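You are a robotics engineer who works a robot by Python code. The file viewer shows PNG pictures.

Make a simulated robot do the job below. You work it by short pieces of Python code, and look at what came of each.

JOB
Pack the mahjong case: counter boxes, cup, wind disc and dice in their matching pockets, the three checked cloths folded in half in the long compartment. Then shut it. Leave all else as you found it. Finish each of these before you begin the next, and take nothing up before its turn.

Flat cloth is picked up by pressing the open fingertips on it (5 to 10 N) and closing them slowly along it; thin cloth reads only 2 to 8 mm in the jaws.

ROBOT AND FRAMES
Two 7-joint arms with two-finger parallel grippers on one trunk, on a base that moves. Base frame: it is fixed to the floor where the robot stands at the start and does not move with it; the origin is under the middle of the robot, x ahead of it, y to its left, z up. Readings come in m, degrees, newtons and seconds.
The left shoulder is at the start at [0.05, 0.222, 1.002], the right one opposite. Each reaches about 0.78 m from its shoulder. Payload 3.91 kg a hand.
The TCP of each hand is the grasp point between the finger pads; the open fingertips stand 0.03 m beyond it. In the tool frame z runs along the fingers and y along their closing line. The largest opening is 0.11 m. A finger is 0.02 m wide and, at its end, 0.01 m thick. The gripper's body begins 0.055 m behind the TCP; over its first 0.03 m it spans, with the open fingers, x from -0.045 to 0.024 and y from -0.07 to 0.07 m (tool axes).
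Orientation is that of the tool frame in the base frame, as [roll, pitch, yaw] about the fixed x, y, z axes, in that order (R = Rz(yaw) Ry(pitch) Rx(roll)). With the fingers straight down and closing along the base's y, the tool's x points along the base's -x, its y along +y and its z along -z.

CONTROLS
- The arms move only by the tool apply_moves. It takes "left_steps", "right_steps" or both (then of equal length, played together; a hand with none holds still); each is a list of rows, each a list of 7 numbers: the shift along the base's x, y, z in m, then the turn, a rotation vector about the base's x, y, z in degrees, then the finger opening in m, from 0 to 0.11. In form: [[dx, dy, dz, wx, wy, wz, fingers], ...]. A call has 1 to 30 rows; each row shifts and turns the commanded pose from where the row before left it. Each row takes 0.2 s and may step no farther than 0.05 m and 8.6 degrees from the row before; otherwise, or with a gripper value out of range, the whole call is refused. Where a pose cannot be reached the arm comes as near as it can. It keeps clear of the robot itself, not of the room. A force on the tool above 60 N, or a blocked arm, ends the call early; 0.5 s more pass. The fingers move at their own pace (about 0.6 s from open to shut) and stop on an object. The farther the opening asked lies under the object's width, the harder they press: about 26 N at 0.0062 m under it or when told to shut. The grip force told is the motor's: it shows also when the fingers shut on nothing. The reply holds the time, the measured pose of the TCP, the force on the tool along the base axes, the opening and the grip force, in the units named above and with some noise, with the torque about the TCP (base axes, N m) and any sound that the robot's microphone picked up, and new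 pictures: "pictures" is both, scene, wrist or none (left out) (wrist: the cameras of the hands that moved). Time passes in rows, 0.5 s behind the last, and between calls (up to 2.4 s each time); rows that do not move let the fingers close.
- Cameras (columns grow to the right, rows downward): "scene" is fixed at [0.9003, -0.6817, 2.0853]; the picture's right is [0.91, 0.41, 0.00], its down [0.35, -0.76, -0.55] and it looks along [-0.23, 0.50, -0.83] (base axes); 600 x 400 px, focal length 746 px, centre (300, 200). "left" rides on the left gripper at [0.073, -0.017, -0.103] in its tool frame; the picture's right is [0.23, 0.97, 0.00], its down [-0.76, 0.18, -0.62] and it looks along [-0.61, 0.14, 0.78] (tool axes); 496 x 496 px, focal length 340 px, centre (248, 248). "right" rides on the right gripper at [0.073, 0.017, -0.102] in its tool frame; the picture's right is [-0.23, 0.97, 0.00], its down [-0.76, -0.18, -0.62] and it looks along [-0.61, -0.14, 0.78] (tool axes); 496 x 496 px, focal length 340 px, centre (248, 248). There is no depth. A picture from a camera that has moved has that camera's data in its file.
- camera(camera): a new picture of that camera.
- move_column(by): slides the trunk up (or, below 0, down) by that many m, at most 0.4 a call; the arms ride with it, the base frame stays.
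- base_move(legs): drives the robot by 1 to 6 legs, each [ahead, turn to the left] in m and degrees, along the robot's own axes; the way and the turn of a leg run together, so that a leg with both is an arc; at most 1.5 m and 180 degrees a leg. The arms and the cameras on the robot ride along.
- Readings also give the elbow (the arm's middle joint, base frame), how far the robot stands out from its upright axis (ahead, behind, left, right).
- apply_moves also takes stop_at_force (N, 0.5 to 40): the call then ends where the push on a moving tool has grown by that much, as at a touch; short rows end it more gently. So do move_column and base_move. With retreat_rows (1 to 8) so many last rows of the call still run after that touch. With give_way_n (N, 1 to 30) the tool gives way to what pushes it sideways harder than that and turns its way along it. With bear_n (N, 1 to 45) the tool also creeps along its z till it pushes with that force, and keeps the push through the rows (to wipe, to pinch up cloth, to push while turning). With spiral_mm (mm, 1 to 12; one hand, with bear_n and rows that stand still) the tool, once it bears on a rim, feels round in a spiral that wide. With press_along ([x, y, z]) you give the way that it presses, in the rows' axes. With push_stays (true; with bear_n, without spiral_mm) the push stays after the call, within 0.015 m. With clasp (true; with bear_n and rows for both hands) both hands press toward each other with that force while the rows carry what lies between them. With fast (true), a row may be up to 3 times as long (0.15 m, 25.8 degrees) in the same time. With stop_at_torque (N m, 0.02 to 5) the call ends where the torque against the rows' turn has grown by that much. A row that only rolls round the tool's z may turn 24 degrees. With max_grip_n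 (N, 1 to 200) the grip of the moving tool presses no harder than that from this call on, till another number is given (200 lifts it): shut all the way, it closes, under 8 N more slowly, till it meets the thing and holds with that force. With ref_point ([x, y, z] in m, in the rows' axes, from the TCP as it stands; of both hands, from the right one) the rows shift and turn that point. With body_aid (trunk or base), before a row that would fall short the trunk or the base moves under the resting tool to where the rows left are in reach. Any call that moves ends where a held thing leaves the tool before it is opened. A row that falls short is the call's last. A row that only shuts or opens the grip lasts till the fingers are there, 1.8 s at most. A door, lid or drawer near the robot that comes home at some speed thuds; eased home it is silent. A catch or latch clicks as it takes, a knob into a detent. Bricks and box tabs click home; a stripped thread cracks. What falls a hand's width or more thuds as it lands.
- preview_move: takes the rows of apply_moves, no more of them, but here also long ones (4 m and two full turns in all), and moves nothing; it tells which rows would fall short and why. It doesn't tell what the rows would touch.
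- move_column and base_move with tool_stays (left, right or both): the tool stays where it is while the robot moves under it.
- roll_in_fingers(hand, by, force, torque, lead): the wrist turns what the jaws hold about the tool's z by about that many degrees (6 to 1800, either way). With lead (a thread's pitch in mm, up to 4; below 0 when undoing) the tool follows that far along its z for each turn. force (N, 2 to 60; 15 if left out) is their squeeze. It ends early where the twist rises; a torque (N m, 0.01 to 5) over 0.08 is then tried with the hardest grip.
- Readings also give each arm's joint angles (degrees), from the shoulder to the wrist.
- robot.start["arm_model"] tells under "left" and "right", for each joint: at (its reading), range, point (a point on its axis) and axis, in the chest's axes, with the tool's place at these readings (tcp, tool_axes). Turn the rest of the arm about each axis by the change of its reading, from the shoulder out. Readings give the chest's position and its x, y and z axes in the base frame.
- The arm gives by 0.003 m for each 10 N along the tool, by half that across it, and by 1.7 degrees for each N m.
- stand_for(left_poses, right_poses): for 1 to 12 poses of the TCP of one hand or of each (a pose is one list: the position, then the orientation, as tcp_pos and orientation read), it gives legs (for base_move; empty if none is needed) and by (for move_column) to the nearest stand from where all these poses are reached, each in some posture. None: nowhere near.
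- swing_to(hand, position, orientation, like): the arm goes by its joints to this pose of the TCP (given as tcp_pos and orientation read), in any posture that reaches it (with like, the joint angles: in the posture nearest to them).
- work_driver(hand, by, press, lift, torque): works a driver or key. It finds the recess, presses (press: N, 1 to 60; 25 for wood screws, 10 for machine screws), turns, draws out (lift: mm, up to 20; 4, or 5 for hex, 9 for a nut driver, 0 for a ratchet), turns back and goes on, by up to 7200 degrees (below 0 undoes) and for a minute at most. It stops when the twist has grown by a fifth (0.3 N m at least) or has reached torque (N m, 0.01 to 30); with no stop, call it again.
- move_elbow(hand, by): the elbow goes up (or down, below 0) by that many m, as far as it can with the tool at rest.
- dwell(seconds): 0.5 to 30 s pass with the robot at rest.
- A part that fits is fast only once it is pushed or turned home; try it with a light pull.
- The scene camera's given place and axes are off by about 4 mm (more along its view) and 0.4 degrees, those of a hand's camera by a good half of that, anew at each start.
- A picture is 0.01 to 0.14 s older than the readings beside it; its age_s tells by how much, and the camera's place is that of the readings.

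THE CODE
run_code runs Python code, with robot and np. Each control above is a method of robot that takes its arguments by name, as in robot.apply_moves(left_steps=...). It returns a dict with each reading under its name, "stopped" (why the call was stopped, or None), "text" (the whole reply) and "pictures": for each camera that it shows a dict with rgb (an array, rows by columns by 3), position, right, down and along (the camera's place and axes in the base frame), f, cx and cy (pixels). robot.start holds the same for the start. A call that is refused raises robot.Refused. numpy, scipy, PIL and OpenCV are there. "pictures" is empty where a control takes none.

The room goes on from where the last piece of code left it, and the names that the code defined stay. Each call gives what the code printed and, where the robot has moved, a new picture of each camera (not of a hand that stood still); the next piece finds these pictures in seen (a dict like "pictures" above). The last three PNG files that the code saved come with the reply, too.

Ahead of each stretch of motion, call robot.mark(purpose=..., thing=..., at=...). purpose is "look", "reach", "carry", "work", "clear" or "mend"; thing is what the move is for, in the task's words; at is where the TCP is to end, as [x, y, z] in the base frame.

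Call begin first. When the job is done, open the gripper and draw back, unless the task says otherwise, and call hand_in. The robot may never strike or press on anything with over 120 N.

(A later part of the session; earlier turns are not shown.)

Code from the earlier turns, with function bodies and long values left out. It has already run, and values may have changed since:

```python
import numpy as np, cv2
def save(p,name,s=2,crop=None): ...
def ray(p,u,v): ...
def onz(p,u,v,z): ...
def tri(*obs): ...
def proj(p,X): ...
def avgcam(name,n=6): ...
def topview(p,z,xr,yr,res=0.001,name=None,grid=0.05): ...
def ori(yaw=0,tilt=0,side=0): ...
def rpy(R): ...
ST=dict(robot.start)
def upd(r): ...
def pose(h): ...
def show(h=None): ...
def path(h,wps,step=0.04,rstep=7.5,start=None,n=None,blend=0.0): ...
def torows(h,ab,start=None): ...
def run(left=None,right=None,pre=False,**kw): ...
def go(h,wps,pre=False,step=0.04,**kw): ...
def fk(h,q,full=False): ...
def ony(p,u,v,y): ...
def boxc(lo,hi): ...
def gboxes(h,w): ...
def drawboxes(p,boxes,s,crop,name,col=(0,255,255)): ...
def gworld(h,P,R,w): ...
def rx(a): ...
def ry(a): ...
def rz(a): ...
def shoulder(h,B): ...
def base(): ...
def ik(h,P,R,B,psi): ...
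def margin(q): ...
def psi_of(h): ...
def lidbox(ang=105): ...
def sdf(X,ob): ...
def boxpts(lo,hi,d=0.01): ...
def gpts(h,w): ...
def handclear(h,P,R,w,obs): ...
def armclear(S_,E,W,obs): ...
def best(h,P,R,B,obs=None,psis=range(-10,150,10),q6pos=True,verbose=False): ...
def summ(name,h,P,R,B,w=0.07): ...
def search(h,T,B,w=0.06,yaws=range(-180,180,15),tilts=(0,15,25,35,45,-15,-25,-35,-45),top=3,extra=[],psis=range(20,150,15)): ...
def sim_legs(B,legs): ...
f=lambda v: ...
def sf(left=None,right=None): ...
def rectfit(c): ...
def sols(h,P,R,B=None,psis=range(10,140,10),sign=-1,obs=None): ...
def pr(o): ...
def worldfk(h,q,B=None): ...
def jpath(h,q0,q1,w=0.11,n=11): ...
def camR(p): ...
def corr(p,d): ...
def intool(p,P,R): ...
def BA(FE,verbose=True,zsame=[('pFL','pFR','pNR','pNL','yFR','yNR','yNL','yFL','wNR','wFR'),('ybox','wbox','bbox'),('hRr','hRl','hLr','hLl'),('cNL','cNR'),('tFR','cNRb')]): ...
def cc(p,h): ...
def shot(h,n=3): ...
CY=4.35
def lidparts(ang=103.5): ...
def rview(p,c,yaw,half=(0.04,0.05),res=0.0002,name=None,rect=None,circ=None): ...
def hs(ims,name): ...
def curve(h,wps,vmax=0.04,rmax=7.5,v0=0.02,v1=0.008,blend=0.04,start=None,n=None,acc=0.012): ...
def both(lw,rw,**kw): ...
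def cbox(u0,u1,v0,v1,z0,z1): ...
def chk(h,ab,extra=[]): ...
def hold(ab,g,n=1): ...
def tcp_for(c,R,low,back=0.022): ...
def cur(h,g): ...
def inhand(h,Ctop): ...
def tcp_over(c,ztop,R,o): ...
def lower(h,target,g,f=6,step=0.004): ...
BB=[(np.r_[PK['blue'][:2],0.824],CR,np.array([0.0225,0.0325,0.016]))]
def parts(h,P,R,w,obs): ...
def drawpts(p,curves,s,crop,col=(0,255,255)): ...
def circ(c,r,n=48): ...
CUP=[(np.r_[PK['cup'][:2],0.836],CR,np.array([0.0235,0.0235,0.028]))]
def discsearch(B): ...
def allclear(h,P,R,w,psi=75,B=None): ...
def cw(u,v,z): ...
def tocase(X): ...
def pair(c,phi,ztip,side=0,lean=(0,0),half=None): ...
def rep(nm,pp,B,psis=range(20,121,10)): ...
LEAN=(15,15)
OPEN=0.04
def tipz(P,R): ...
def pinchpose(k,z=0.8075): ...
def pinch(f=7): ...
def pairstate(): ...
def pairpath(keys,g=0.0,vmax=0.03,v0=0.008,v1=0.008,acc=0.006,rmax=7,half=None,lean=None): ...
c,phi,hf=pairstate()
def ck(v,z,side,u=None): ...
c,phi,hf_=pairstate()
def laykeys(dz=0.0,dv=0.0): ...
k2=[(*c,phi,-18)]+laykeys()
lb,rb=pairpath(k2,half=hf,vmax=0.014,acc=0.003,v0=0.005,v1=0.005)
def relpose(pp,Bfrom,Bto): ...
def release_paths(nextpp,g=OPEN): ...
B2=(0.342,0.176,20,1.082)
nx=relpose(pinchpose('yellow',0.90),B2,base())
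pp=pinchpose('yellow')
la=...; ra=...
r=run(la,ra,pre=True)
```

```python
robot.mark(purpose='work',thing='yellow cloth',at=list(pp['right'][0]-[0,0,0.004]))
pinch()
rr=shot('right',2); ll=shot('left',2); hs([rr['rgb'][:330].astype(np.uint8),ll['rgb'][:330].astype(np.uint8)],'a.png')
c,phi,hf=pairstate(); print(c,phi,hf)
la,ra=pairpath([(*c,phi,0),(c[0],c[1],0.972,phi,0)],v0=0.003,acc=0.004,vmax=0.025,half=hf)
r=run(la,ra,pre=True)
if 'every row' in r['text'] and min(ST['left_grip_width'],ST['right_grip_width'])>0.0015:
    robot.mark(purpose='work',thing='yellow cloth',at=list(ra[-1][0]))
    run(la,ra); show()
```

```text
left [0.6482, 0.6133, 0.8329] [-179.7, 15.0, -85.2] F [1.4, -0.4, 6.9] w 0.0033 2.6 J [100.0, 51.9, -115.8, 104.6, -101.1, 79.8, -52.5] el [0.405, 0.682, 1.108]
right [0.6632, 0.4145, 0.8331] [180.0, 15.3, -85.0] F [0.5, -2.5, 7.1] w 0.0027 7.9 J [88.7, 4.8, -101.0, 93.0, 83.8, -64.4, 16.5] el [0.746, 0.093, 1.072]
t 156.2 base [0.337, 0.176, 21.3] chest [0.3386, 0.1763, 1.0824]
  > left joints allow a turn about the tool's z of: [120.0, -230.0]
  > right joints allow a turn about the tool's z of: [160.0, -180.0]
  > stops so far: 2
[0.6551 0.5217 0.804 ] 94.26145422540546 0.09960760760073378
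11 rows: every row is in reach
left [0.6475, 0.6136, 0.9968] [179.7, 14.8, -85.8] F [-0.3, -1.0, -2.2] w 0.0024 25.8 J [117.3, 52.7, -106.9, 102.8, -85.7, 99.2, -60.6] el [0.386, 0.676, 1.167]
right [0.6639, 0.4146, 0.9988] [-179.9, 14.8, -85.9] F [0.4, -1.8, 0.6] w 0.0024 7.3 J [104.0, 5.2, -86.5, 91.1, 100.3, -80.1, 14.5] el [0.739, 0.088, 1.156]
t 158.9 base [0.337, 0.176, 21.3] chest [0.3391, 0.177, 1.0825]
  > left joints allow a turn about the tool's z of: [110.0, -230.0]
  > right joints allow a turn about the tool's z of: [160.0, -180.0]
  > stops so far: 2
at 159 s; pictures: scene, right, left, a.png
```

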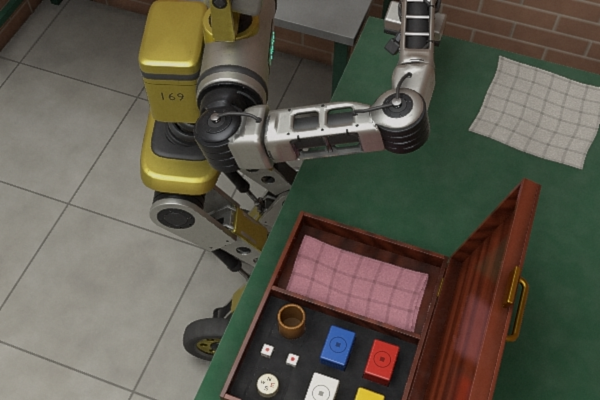

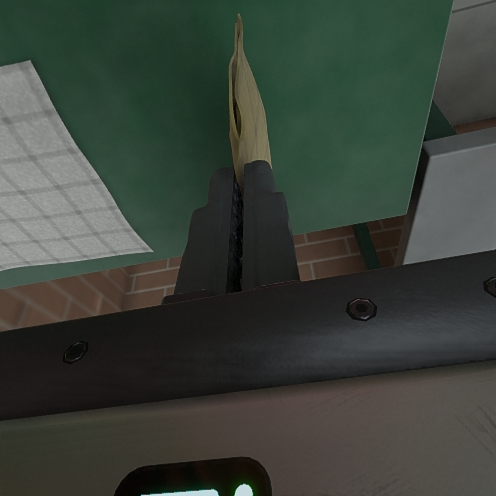

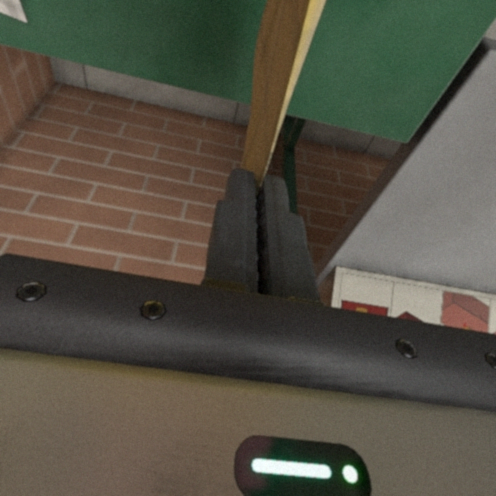

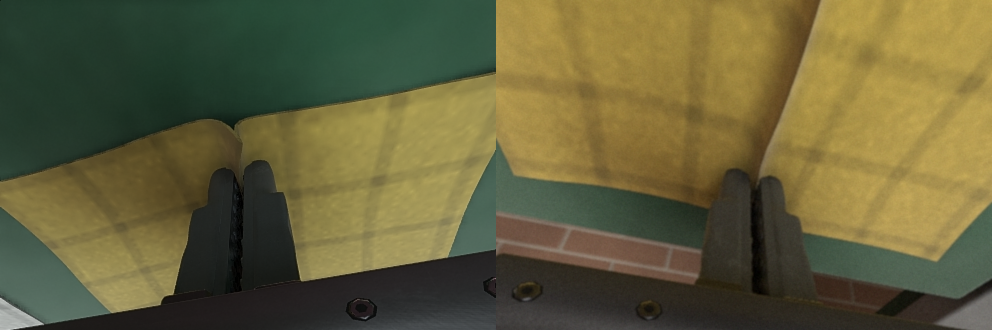

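```python
def overpath():
    c,phi,_=pairstate(); e=ck(-0.146,0.966,-18)
    m=(0.745,0.5*c[1]+0.5*e[1]-0.02,0.976,0.35*phi+0.65*CY,-9)
    return pairpath([(*c,phi,0),m,e],half=hf,vmax=0.035,acc=0.004,v1=0.003)
robot.mark(purpose='carry',thing='yellow cloth',at=[0.639,-0.084,0.993])
upd(robot.base_move(legs=[[0,-39.5]])); show()
la,ra=overpath(); chk('left',la,BB+CUP); chk('right',ra,BB+CUP)
r=run(la,ra,pre=True)
if 'every row' in r['text'] and not ST['stopped'] and min(ST['left_grip_width'],ST['right_grip_width'])>0.0015:
    run(la,ra); show()
    rr=shot('right',1); ll=shot('left',1); s=shot('scene',1)
    save(rr,'r.png',2,(0,0,496,330)); save(s,'s.png',5,(250,170,490,370))
```

```text
left [0.8538, 0.3234, 0.9963] [179.7, 14.8, -124.8] F [-0.7, -0.8, -1.5] w 0.0024 26.0 J [117.2, 52.8, -106.9, 102.8, -85.8, 99.2, -60.6] el [0.689, 0.536, 1.167]
right [0.7415, 0.1581, 0.9983] [-179.9, 14.8, -124.9] F [-0.2, -1.3, 0.8] w 0.0024 7.6 J [103.9, 5.1, -86.5, 91.0, 100.2, -80.1, 14.4] el [0.594, -0.143, 1.155]
t 161.4 base [0.3375, 0.1793, -17.5] chest [0.3392, 0.1773, 1.0825]
  > stops so far: 2
left 19 rows; lid 0.060 at 10, walls 0.125 at 18
right 19 rows; lid 0.137 at 0, walls 0.113 at 18
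19 rows: every row is in reach
left [0.8369, -0.0707, 0.9941] [-161.2, 14.0, -170.8] F [-1.7, -0.3, -1.3] w 0.0024 25.7 J [103.6, -0.7, -93.8, 63.4, -90.2, 73.8, -89.9] el [0.722, 0.264, 1.151]
right [0.6383, -0.0851, 0.9934] [-161.5, 14.0, -170.8] F [-1.8, 0.5, 1.0] w 0.0027 7.2 J [115.9, 43.2, -97.1, 131.0, 90.1, -95.2, 61.2] el [0.462, -0.293, 1.181]
t 165.7 base [0.3375, 0.1793, -17.6] chest [0.3392, 0.1769, 1.0824]
  > left joints allow a turn about the tool's z of: [80.0, -260.0]
  > right joints allow a turn about the tool's z of: [110.0, -230.0]
  > stops so far: 2
at 166 s; pictures: scene, right, left, r.png, s.png
```

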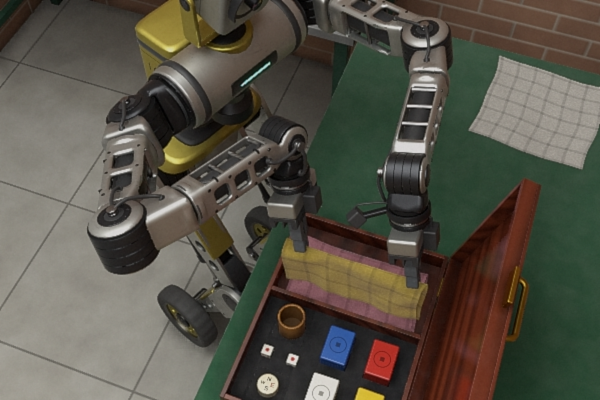

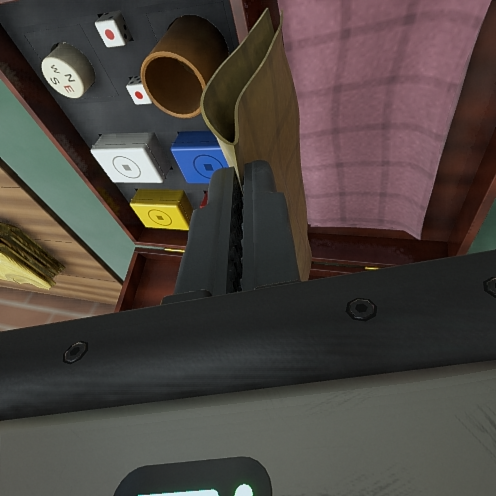

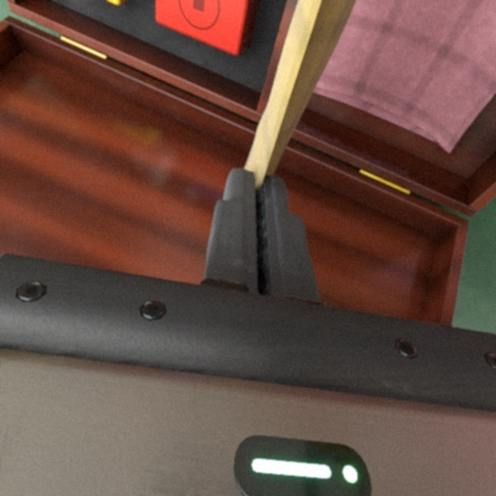

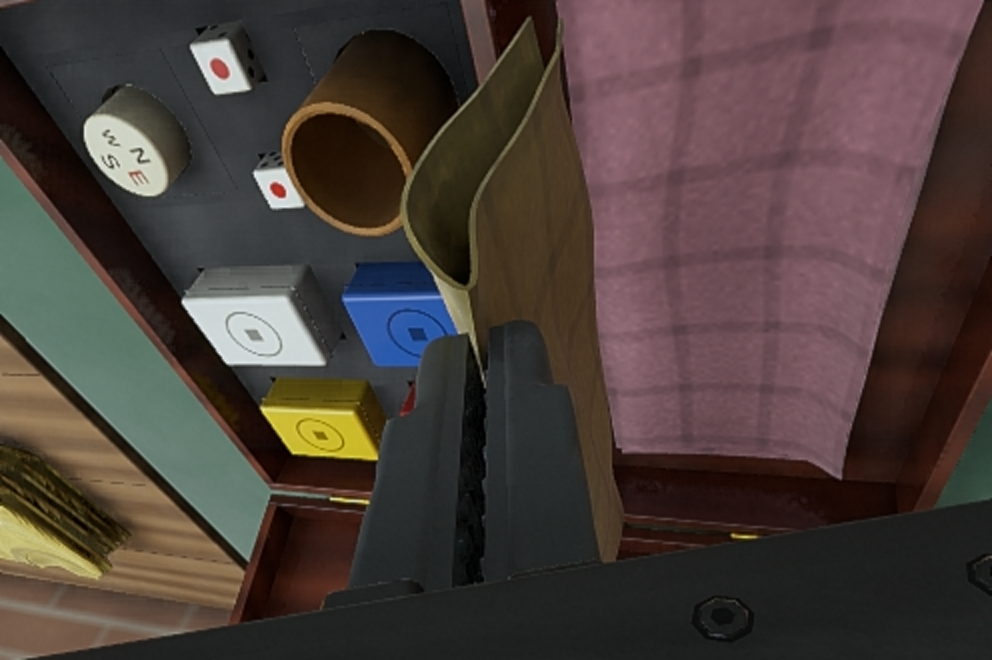

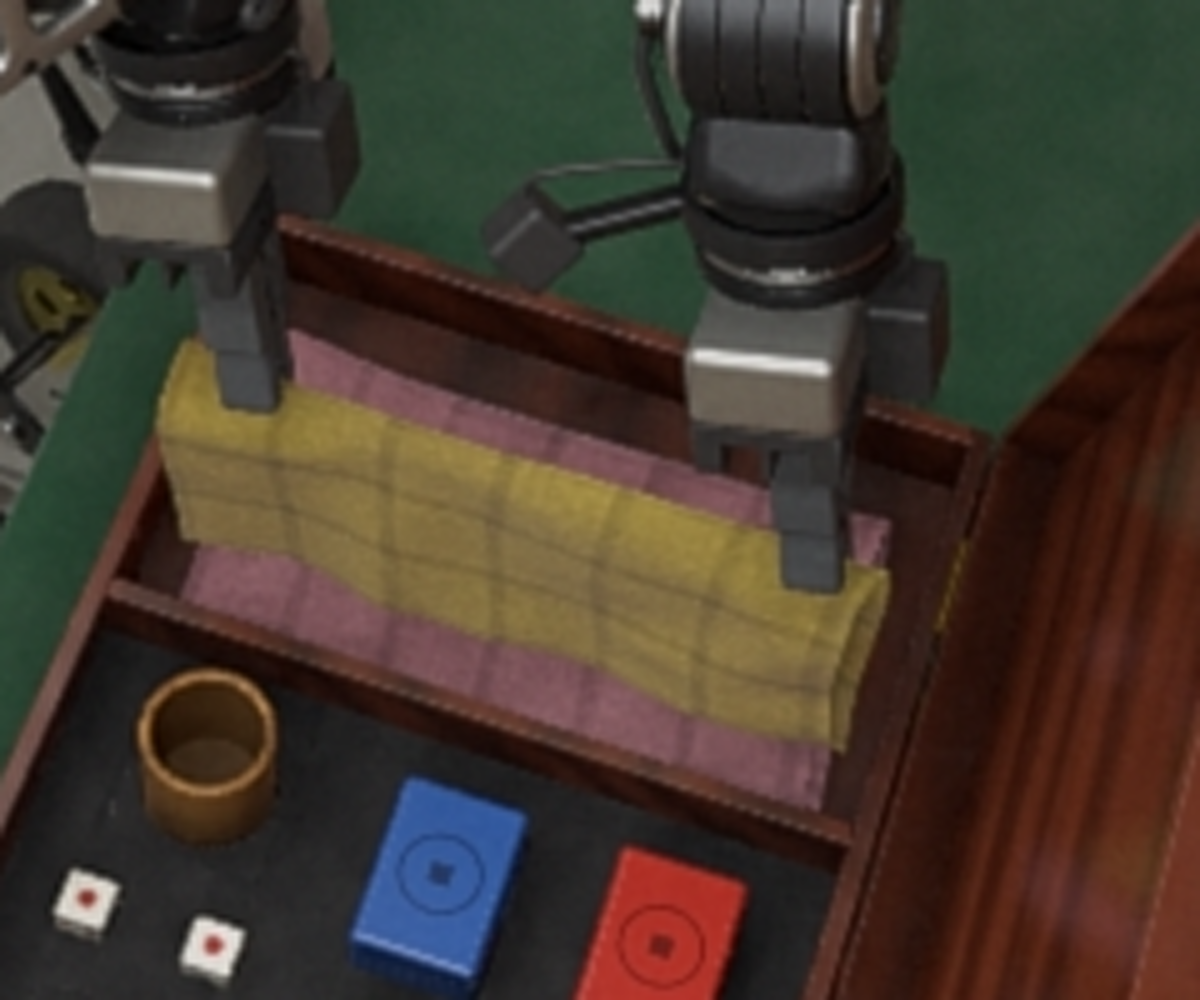

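```python
n=tri((s,250+185/5,170+541/5),(rr,529/2,17/2)); print(tocase(n[0]),n[1],tocase(onz(s,250+833/5,170+745/5,n[0][2])))
c,phi,_=pairstate()
UC=0.1525
k2=[(*c,phi,-18)]+laykeys(0.004,0.004); k2[-1]=ck(-0.052,0.834,-40)
lb,rb=pairpath(k2,half=hf,vmax=0.014,acc=0.003,v0=0.005,v1=0.005)
chk('left',lb+hold(lb,0.014),BB+CUP); chk('right',rb+hold(rb,0.014),BB+CUP)
r=run(lb,rb,pre=True)
if 'every row' in r['text']:
    robot.mark(purpose='work',thing='yellow cloth',at=list(rb[-1][0]))
    run(lb,rb); show()
    rr=shot('right',2); ll=shot('left',2); s=shot('scene',3)
    save(ll,'l.png',2,(0,0,496,330)); save(s,'s.png',5,(250,170,490,370))
```

```text
[ 0.028  -0.1575  0.8578] [0.0005, 0.0005] [ 0.2743 -0.1539  0.8578]
left 16 rows; lid 0.037 at 12, walls 0.004 at 15
right 16 rows; lid 0.231 at 14, walls 0.004 at 15
15 rows: every row is in reach
left [0.8277, 0.0347, 0.8559] [-139.2, 11.7, -166.1] F [-1.8, 1.2, -0.5] w 0.0024 25.4 J [87.7, 31.5, -103.4, 102.5, -122.6, 40.5, -65.8] el [0.747, 0.427, 1.067]
right [0.6291, 0.0192, 0.8563] [-138.9, 11.8, -166.0] F [-0.9, -0.4, 1.9] w 0.0027 7.9 J [105.2, -2.4, -118.4, 121.3, 78.8, -99.1, 95.3] el [0.605, -0.108, 1.151]
t 170.1 base [0.3375, 0.1793, -17.6] chest [0.3392, 0.177, 1.0826]
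  > left joints allow a turn about the tool's z of: [170.0, -300.0]
  > right joints allow a turn about the tool's z of: [80.0, -260.0]
  > stops so far: 2
at 170 s; pictures: scene, right, left, l.png, s.png
```

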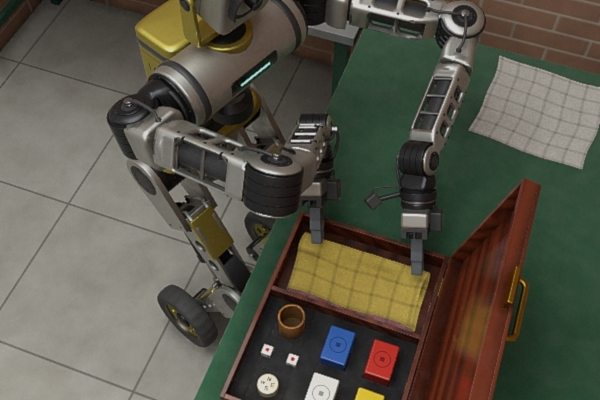

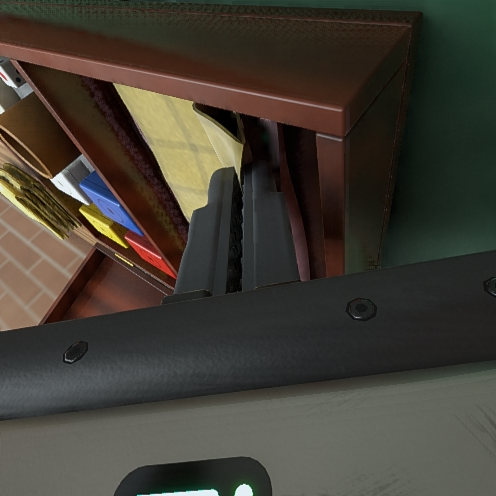

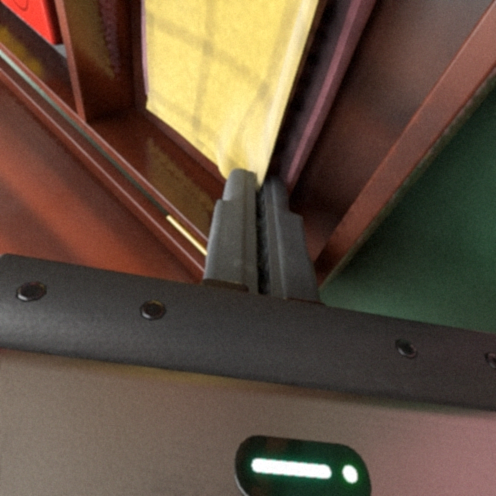

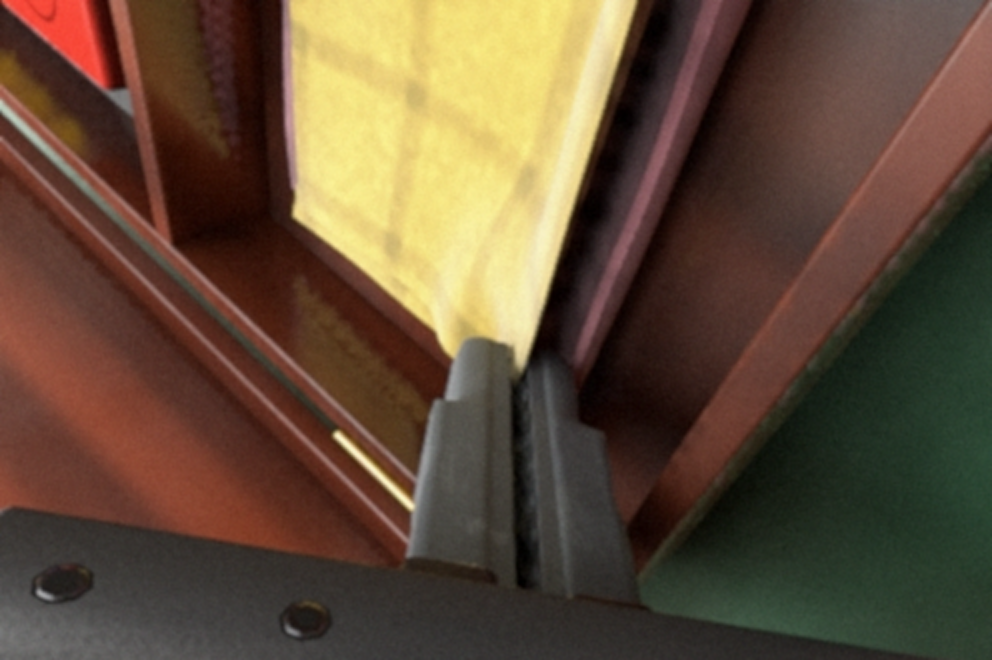

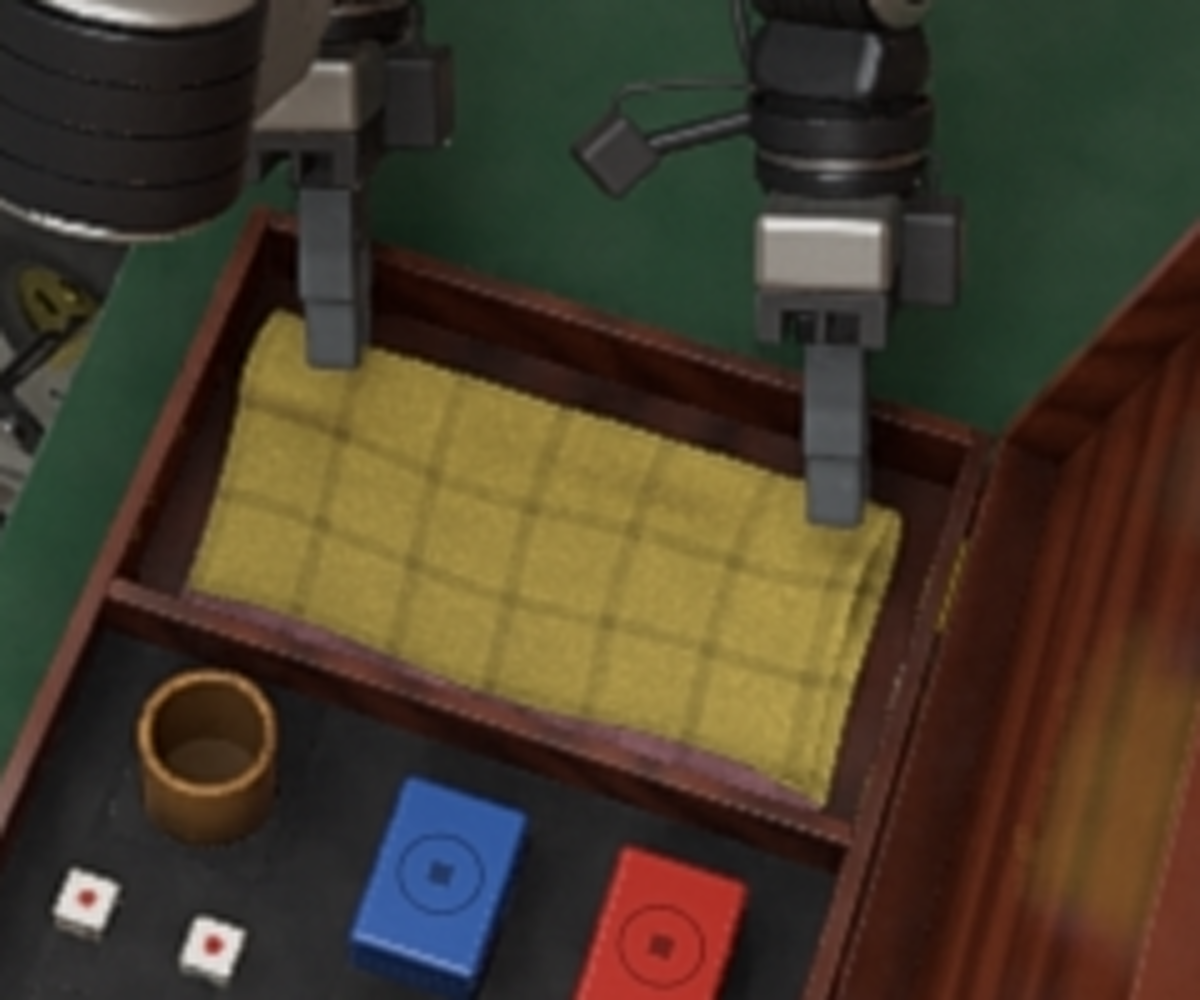

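```python
nx=pair([0.755,0.11],60,0.95,0,LEAN)
la,ra=release_paths(nx); chk('left',la,BB+CUP); chk('right',ra,BB+CUP)
r=run(la,ra,pre=True)
legs=[[-0.07,30],[0,52],[0.165,-53]]; print(np.array(sim_legs(base(),legs)))
for B in [(0.39,0.28,11,1.0825),(0.385,0.275,12,1.0825),(0.40,0.28,12,1.0825)]: rep('white',pinchpose('white',0.804),B)
if 'every row' in r['text']:
    robot.mark(purpose='clear',thing='yellow cloth',at=list(ra[-1][0]))
    run(la,ra); show()
    s=shot('scene',4); save(s,'s.png',5,(250,170,490,370))
```

```text
left 17 rows; lid 0.037 at 0, walls 0.005 at 0
right 17 rows; lid 0.162 at 16, walls 0.006 at 0
17 rows: every row is in reach
[[ 0.268  0.182 12.4  ]
 [ 0.268  0.182 64.4  ]
 [ 0.394  0.28  11.4  ]]
white  l d 0.559 psi (40, 120) J7 -74.0 lid 0.429  r d 0.565 psi (40, 120) J7 -39.0 lid 0.229
white  l d 0.568 psi (40, 120) J7 -78.0 lid 0.429  r d 0.568 psi (40, 120) J7 -40.0 lid 0.229
white  l d 0.553 psi (40, 120) J7 -72.0 lid 0.429  r d 0.553 psi (40, 120) J7 -34.0 lid 0.229
left [0.8017, 0.1904, 0.9794] [180.0, 14.8, -120.0] F [-0.5, -1.5, 0.2] w 0.0402 0.0 J [112.1, 31.6, -102.7, 101.2, -80.4, 97.9, -35.9] el [0.73, 0.433, 1.178]
right [0.7012, 0.0164, 0.9789] [180.0, 15.1, -119.7] F [-0.1, -1.0, 2.5] w 0.0396 0.1 J [106.0, 33.4, -92.9, 110.7, 104.7, -75.7, -0.7] el [0.514, -0.265, 1.153]
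t 174.1 base [0.3375, 0.1793, -17.6] chest [0.3392, 0.177, 1.0826]
  > left joints allow a turn about the tool's z of: [130.0, -210.0]
  > right joints allow a turn about the tool's z of: [210.0, -170.0]
  > stops so far: 2
at 174 s; pictures: scene, right, left, s.png
```

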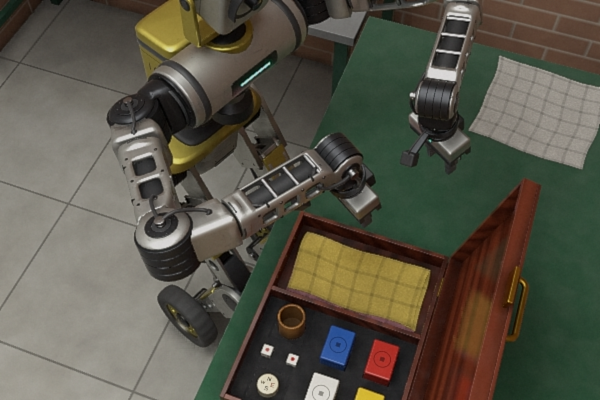

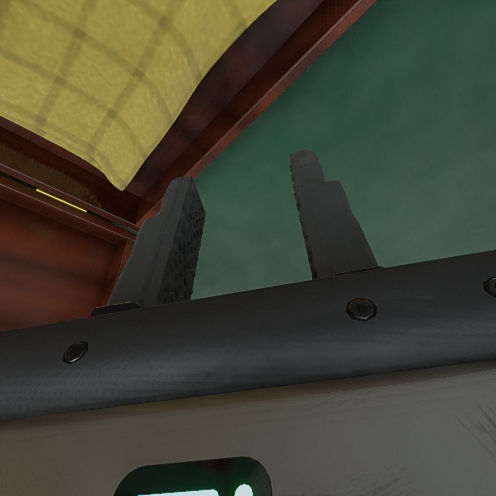

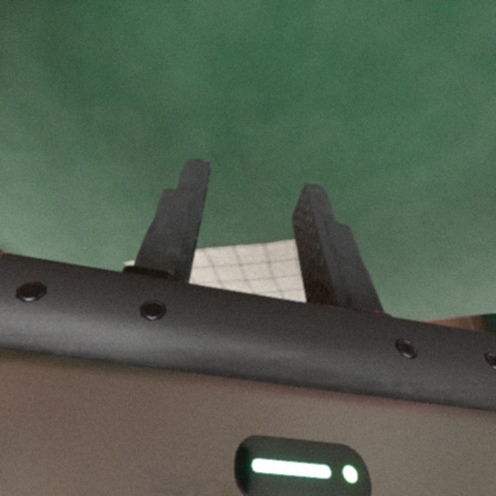

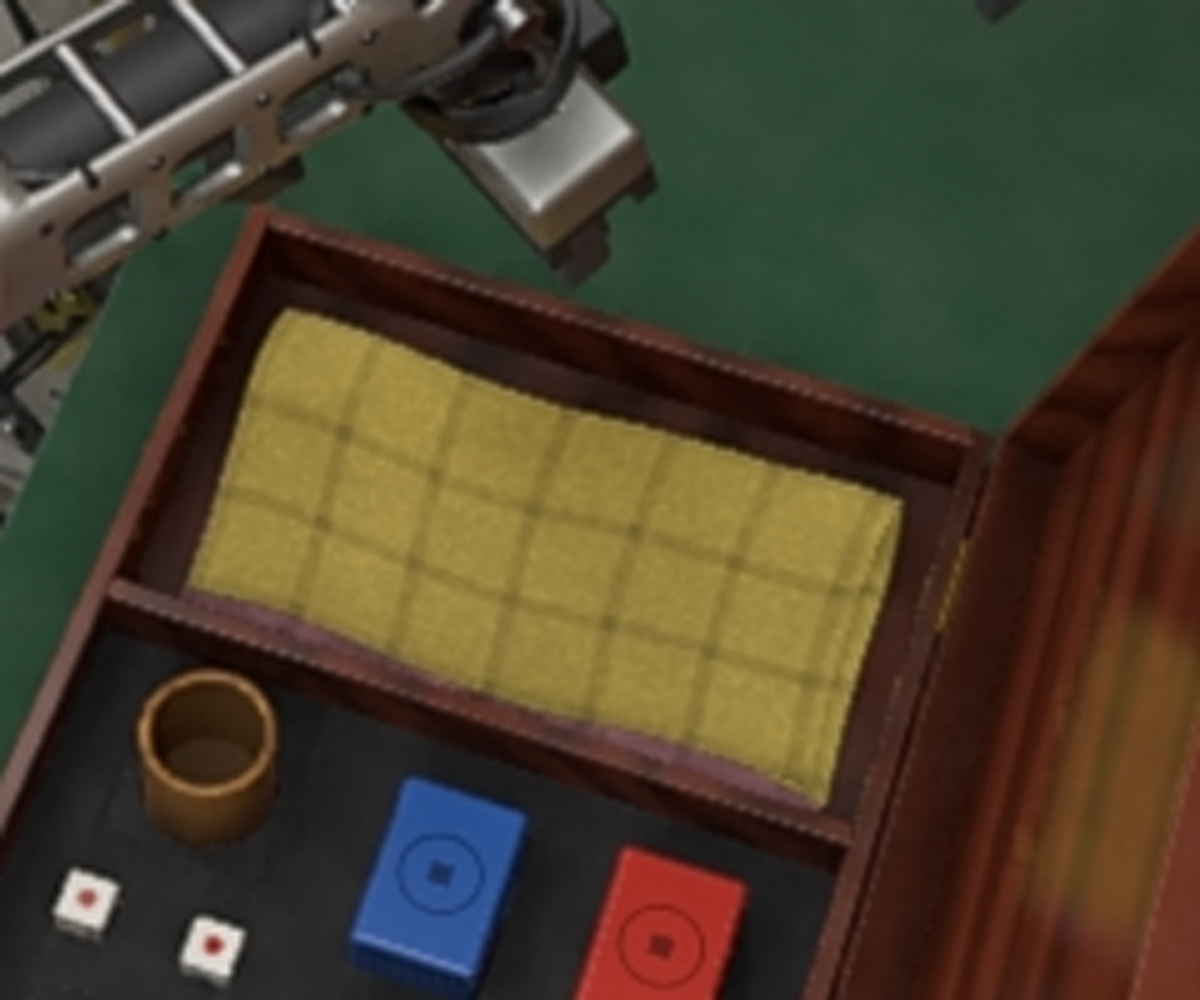

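```python
legs=[[-0.07,30],[0,53],[0.162,-54]]; print(np.array(sim_legs(base(),legs)))
pp=pinchpose('white')
robot.mark(purpose='reach',thing='white cloth',at=list(pp['right'][0]))
upd(robot.base_move(legs=legs)); show()
rep('white',pinchpose('white',0.804),base())
rr=shot('right',2); ll=shot('left',3)
topview(rr,0.801,(0.78,1.11),(0.37,0.71),0.0005,'a.png',0.05); topview(ll,0.801,(0.78,1.11),(0.37,0.71),0.0005,'b.png',0.05)
la,ra=both([(pp['left'][0]+[-0.008,0,0.05],pp['left'][1],OPEN),(pp['left'][0],)],[(pp['right'][0]+[-0.008,0,0.05],pp['right'][1],OPEN),(pp['right'][0],)],v1=0.004,v0=0.012)
r=run(la,ra,pre=True)
```

```text
[[ 0.268  0.182 12.4  ]
 [ 0.268  0.182 65.4  ]
 [ 0.391  0.279 11.4  ]]
left [0.8006, 0.4895, 0.9786] [180.0, 14.8, -93.6] F [-0.5, 0.2, 0.3] w 0.0402 0.1 J [111.9, 31.5, -102.6, 101.1, -80.6, 97.9, -36.0] el [0.629, 0.674, 1.177]
right [0.7869, 0.2894, 0.9789] [-179.9, 15.1, -93.3] F [-0.5, -1.4, 1.8] w 0.0396 0.1 J [105.9, 33.3, -92.8, 110.8, 104.6, -75.8, -0.5] el [0.746, -0.046, 1.153]
t 180.8 base [0.3944, 0.272, 9.0] chest [0.3919, 0.2718, 1.0826]
  > stops so far: 2
white  l d 0.548 psi (40, 120) J7 -72.0 lid 0.429  r d 0.574 psi (40, 120) J7 -41.0 lid 0.229
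10 rows: every row is in reach
at 181 s; pictures: scene, right, left, a.png, b.png
```

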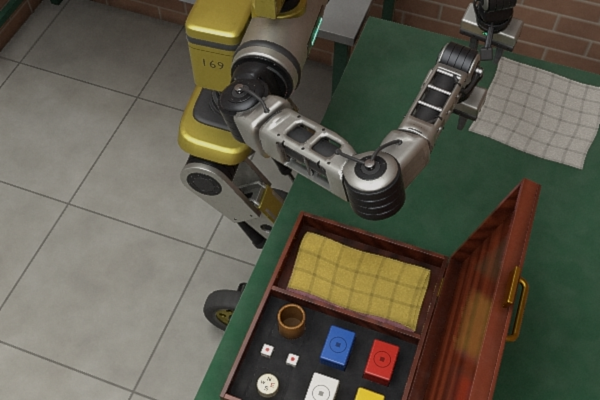

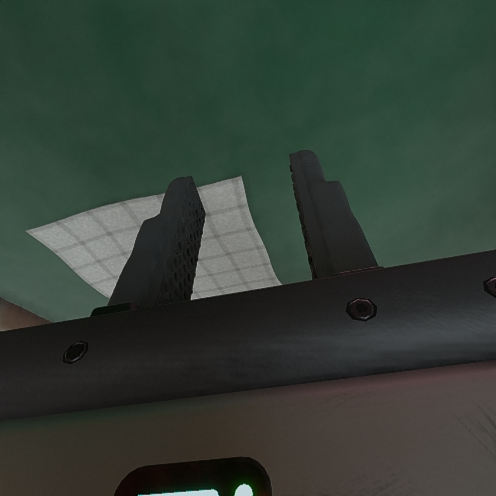

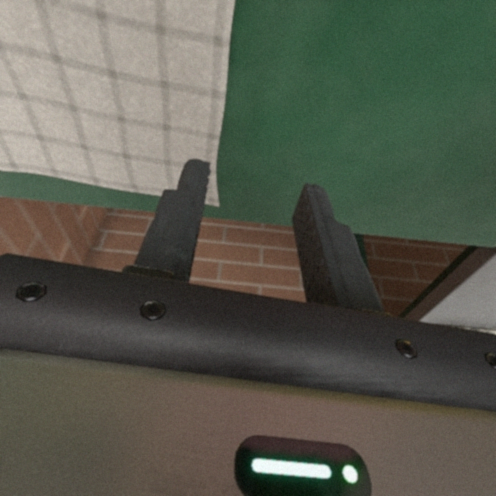

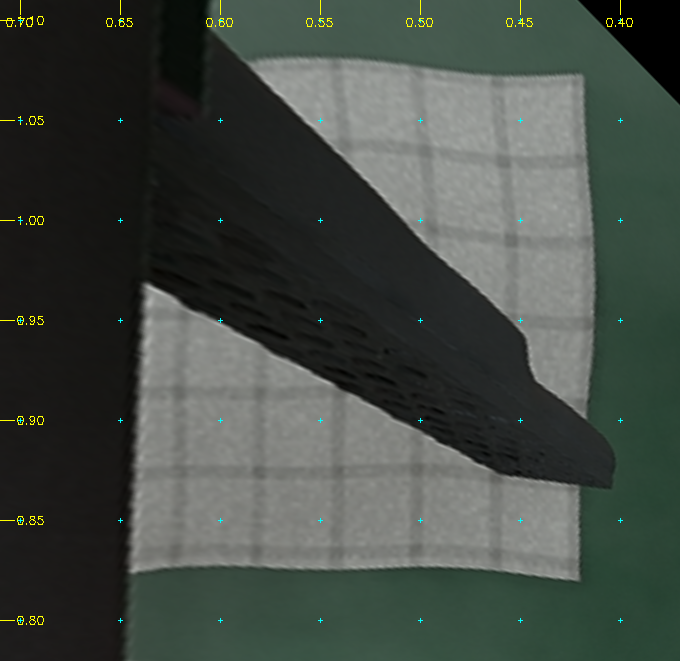

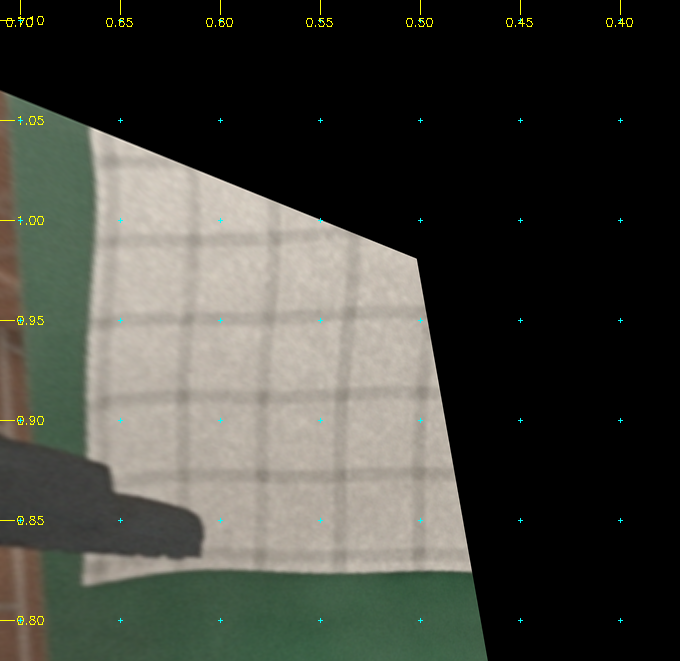

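```python
run(la,ra); show()
ok=all(np.linalg.norm(pose(h)[0]-pp[h][0])<0.003 for h in pp) and not ST['stopped']; print(ok)
if ok:
    robot.mark(purpose='work',thing='white cloth',at=list(pp['right'][0]-[0,0,0.004]))
    pinch()
```

```text
left [0.9461, 0.6358, 0.8367] [-179.8, 15.0, -90.2] F [-0.2, -1.5, 0.4] w 0.0402 0.1 J [90.9, 23.5, -108.4, 49.3, -92.1, 81.1, -72.1] el [0.669, 0.642, 1.081]
right [0.946, 0.4352, 0.8355] [179.9, 15.1, -90.0] F [-0.3, -1.0, 1.9] w 0.0396 0.0 J [84.3, -10.7, -94.8, 30.5, 100.5, -71.9, -41.8] el [0.748, 0.178, 1.052]
t 183.3 base [0.3946, 0.272, 8.9] chest [0.3922, 0.2716, 1.0825]
  > left joints allow a turn about the tool's z of: [100.0, -240.0]
  > right joints allow a turn about the tool's z of: [210.0, -130.0]
  > stops so far: 2
True
left [0.9471, 0.6351, 0.8329] [-179.5, 15.0, -89.9] F [-0.3, -0.7, 7.2] w 0.003 4.8 J [90.3, 23.1, -108.2, 48.5, -92.3, 80.5, -72.0] el [0.67, 0.641, 1.078]
right [0.9456, 0.4359, 0.833] [180.0, 15.1, -90.0] F [1.0, -1.2, 7.8] w 0.0027 5.7 J [83.8, -11.3, -94.4, 29.3, 100.1, -71.8, -42.4] el [0.747, 0.181, 1.05]
t 191.2 base [0.3946, 0.272, 8.9] chest [0.3912, 0.2711, 1.0825]
  > left joints allow a turn about the tool's z of: [100.0, -240.0]
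  > right joints allow a turn about the tool's z of: [210.0, -130.0]
  > stops so far: 2
at 191 s; pictures: scene, right, left
```

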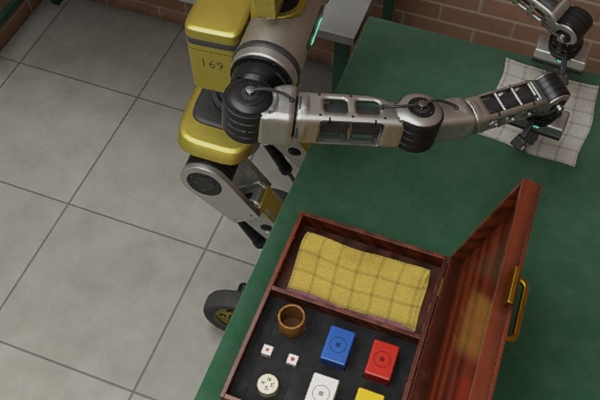

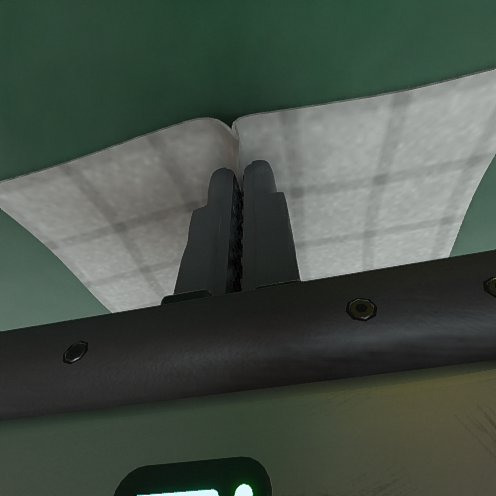

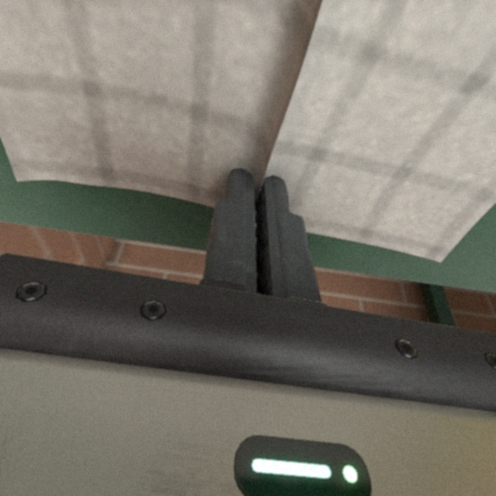

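```python
c,phi,hf=pairstate(); print(c,phi,hf); B=base()
e=np.array(B[:2])+rz(B[2])[:2,:2]@[0.42,0.03]
la,ra=pairpath([(*c,phi,0),(c[0]-0.002,c[1]-0.001,0.87,phi,0),(c[0]-0.008,c[1]-0.006,0.935,phi,0),(c[0]-0.05,c[1]-0.06,0.975,phi-1,0),(e[0],e[1],0.978,B[2]+76,0)],v0=0.003,acc=0.004,vmax=0.028,half=hf)
r=run(la,ra,pre=True)
if 'every row' in r['text']:
    robot.mark(purpose='work',thing='white cloth',at=list(ra[-1][0]))
    run(la,ra); show()
legs=[[-0.15,48],[0.075,-79]]; print(np.array(sim_legs(base(),legs)))
```

```text
[0.9465 0.5433 0.804 ] 89.49703909422455 0.09957864534232508
18 rows: every row is in reach
left [0.812, 0.4585, 1.0029] [179.7, 15.1, -95.0] F [0.1, 0.9, -0.9] w 0.0027 4.5 J [112.2, 25.3, -99.3, 95.3, -78.7, 101.2, -36.5] el [0.645, 0.647, 1.185]
right [0.796, 0.2594, 1.0036] [179.7, 15.0, -94.9] F [0.4, -0.5, 1.4] w 0.0027 5.9 J [104.6, 38.3, -87.0, 110.8, 106.0, -82.1, -2.5] el [0.737, -0.07, 1.146]
t 195.2 base [0.3946, 0.272, 8.9] chest [0.3922, 0.2714, 1.0835]
  > left joints allow a turn about the tool's z of: [130.0, -230.0]
  > right joints allow a turn about the tool's z of: [180.0, -170.0]
  > stops so far: 2
[[  0.272   0.193  56.9  ]
 [  0.338   0.214 -22.1  ]]
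at 195 s; pictures: scene, right, left
```

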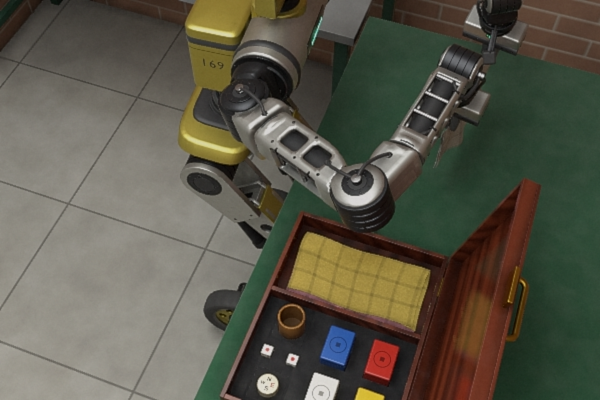

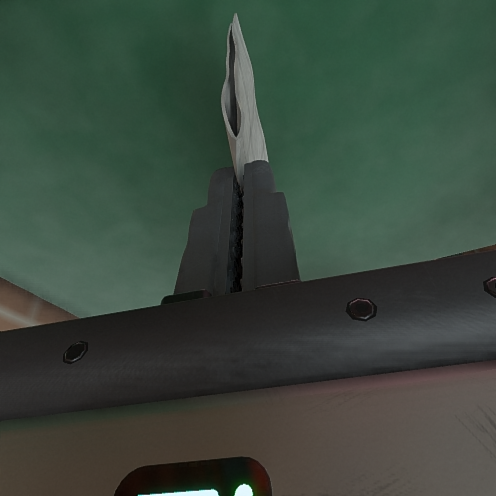

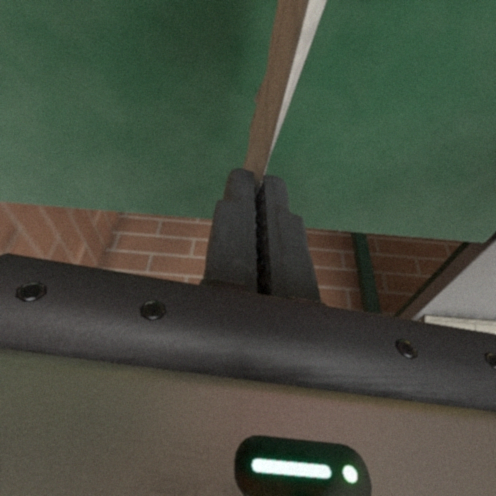

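```python
robot.mark(purpose='carry',thing='white cloth',at=[0.638,-0.083,0.997])
upd(robot.base_move(legs=legs)); show()
c,phi,_=pairstate(); e=ck(-0.145,0.970,-18)
la,ra=pairpath([(*c,phi,0),(0.742,0.5*c[1]+0.5*e[1],0.977,0.4*phi+0.6*CY,-9),e],half=hf,vmax=0.035,acc=0.004,v1=0.003)
chk('left',la,BB+CUP); chk('right',ra,BB+CUP)
r=run(la,ra,pre=True)
if 'every row' in r['text'] and not ST['stopped'] and min(ST['left_grip_width'],ST['right_grip_width'])>0.0015:
    run(la,ra); show()
    rr=shot('right',1); ll=shot('left',1); s=shot('scene',1)
    save(rr,'r.png',2,(0,0,496,330)); save(s,'s.png',5,(250,170,490,370))
```

```text
left [0.7909, 0.1509, 1.0027] [179.6, 15.0, -127.2] F [0.6, -1.4, 0.9] w 0.0027 4.1 J [112.1, 25.4, -99.1, 95.4, -78.8, 101.2, -36.9] el [0.748, 0.399, 1.185]
right [0.6727, -0.0102, 1.0033] [-179.9, 15.1, -127.0] F [-0.3, -0.7, 1.8] w 0.0027 5.8 J [104.6, 38.4, -87.0, 111.2, 105.5, -81.9, -1.7] el [0.449, -0.26, 1.146]
t 201.4 base [0.3314, 0.2088, -22.8] chest [0.3356, 0.2124, 1.0835]
  > stops so far: 2
left 14 rows; lid 0.065 at 13, walls 0.129 at 13
right 14 rows; lid 0.205 at 0, walls 0.117 at 13
14 rows: every row is in reach
left [0.8358, -0.0687, 0.9969] [-161.5, 14.3, -171.0] F [0.3, 0.3, 0.1] w 0.0027 4.3 J [102.5, -0.1, -92.7, 60.0, -92.4, 75.8, -89.1] el [0.728, 0.266, 1.148]
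right [0.6373, -0.084, 0.9976] [-161.6, 14.2, -171.0] F [-0.2, -0.7, 0.9] w 0.0027 6.2 J [113.8, 43.0, -96.4, 125.8, 87.4, -93.4, 51.8] el [0.418, -0.268, 1.175]
t 204.8 base [0.3314, 0.2088, -22.8] chest [0.3356, 0.2122, 1.0839]
  > left joints allow a turn about the tool's z of: [80.0, -260.0]
  > right joints allow a turn about the tool's z of: [120.0, -220.0]
  > stops so far: 2
at 205 s; pictures: scene, right, left, r.png, s.png
```

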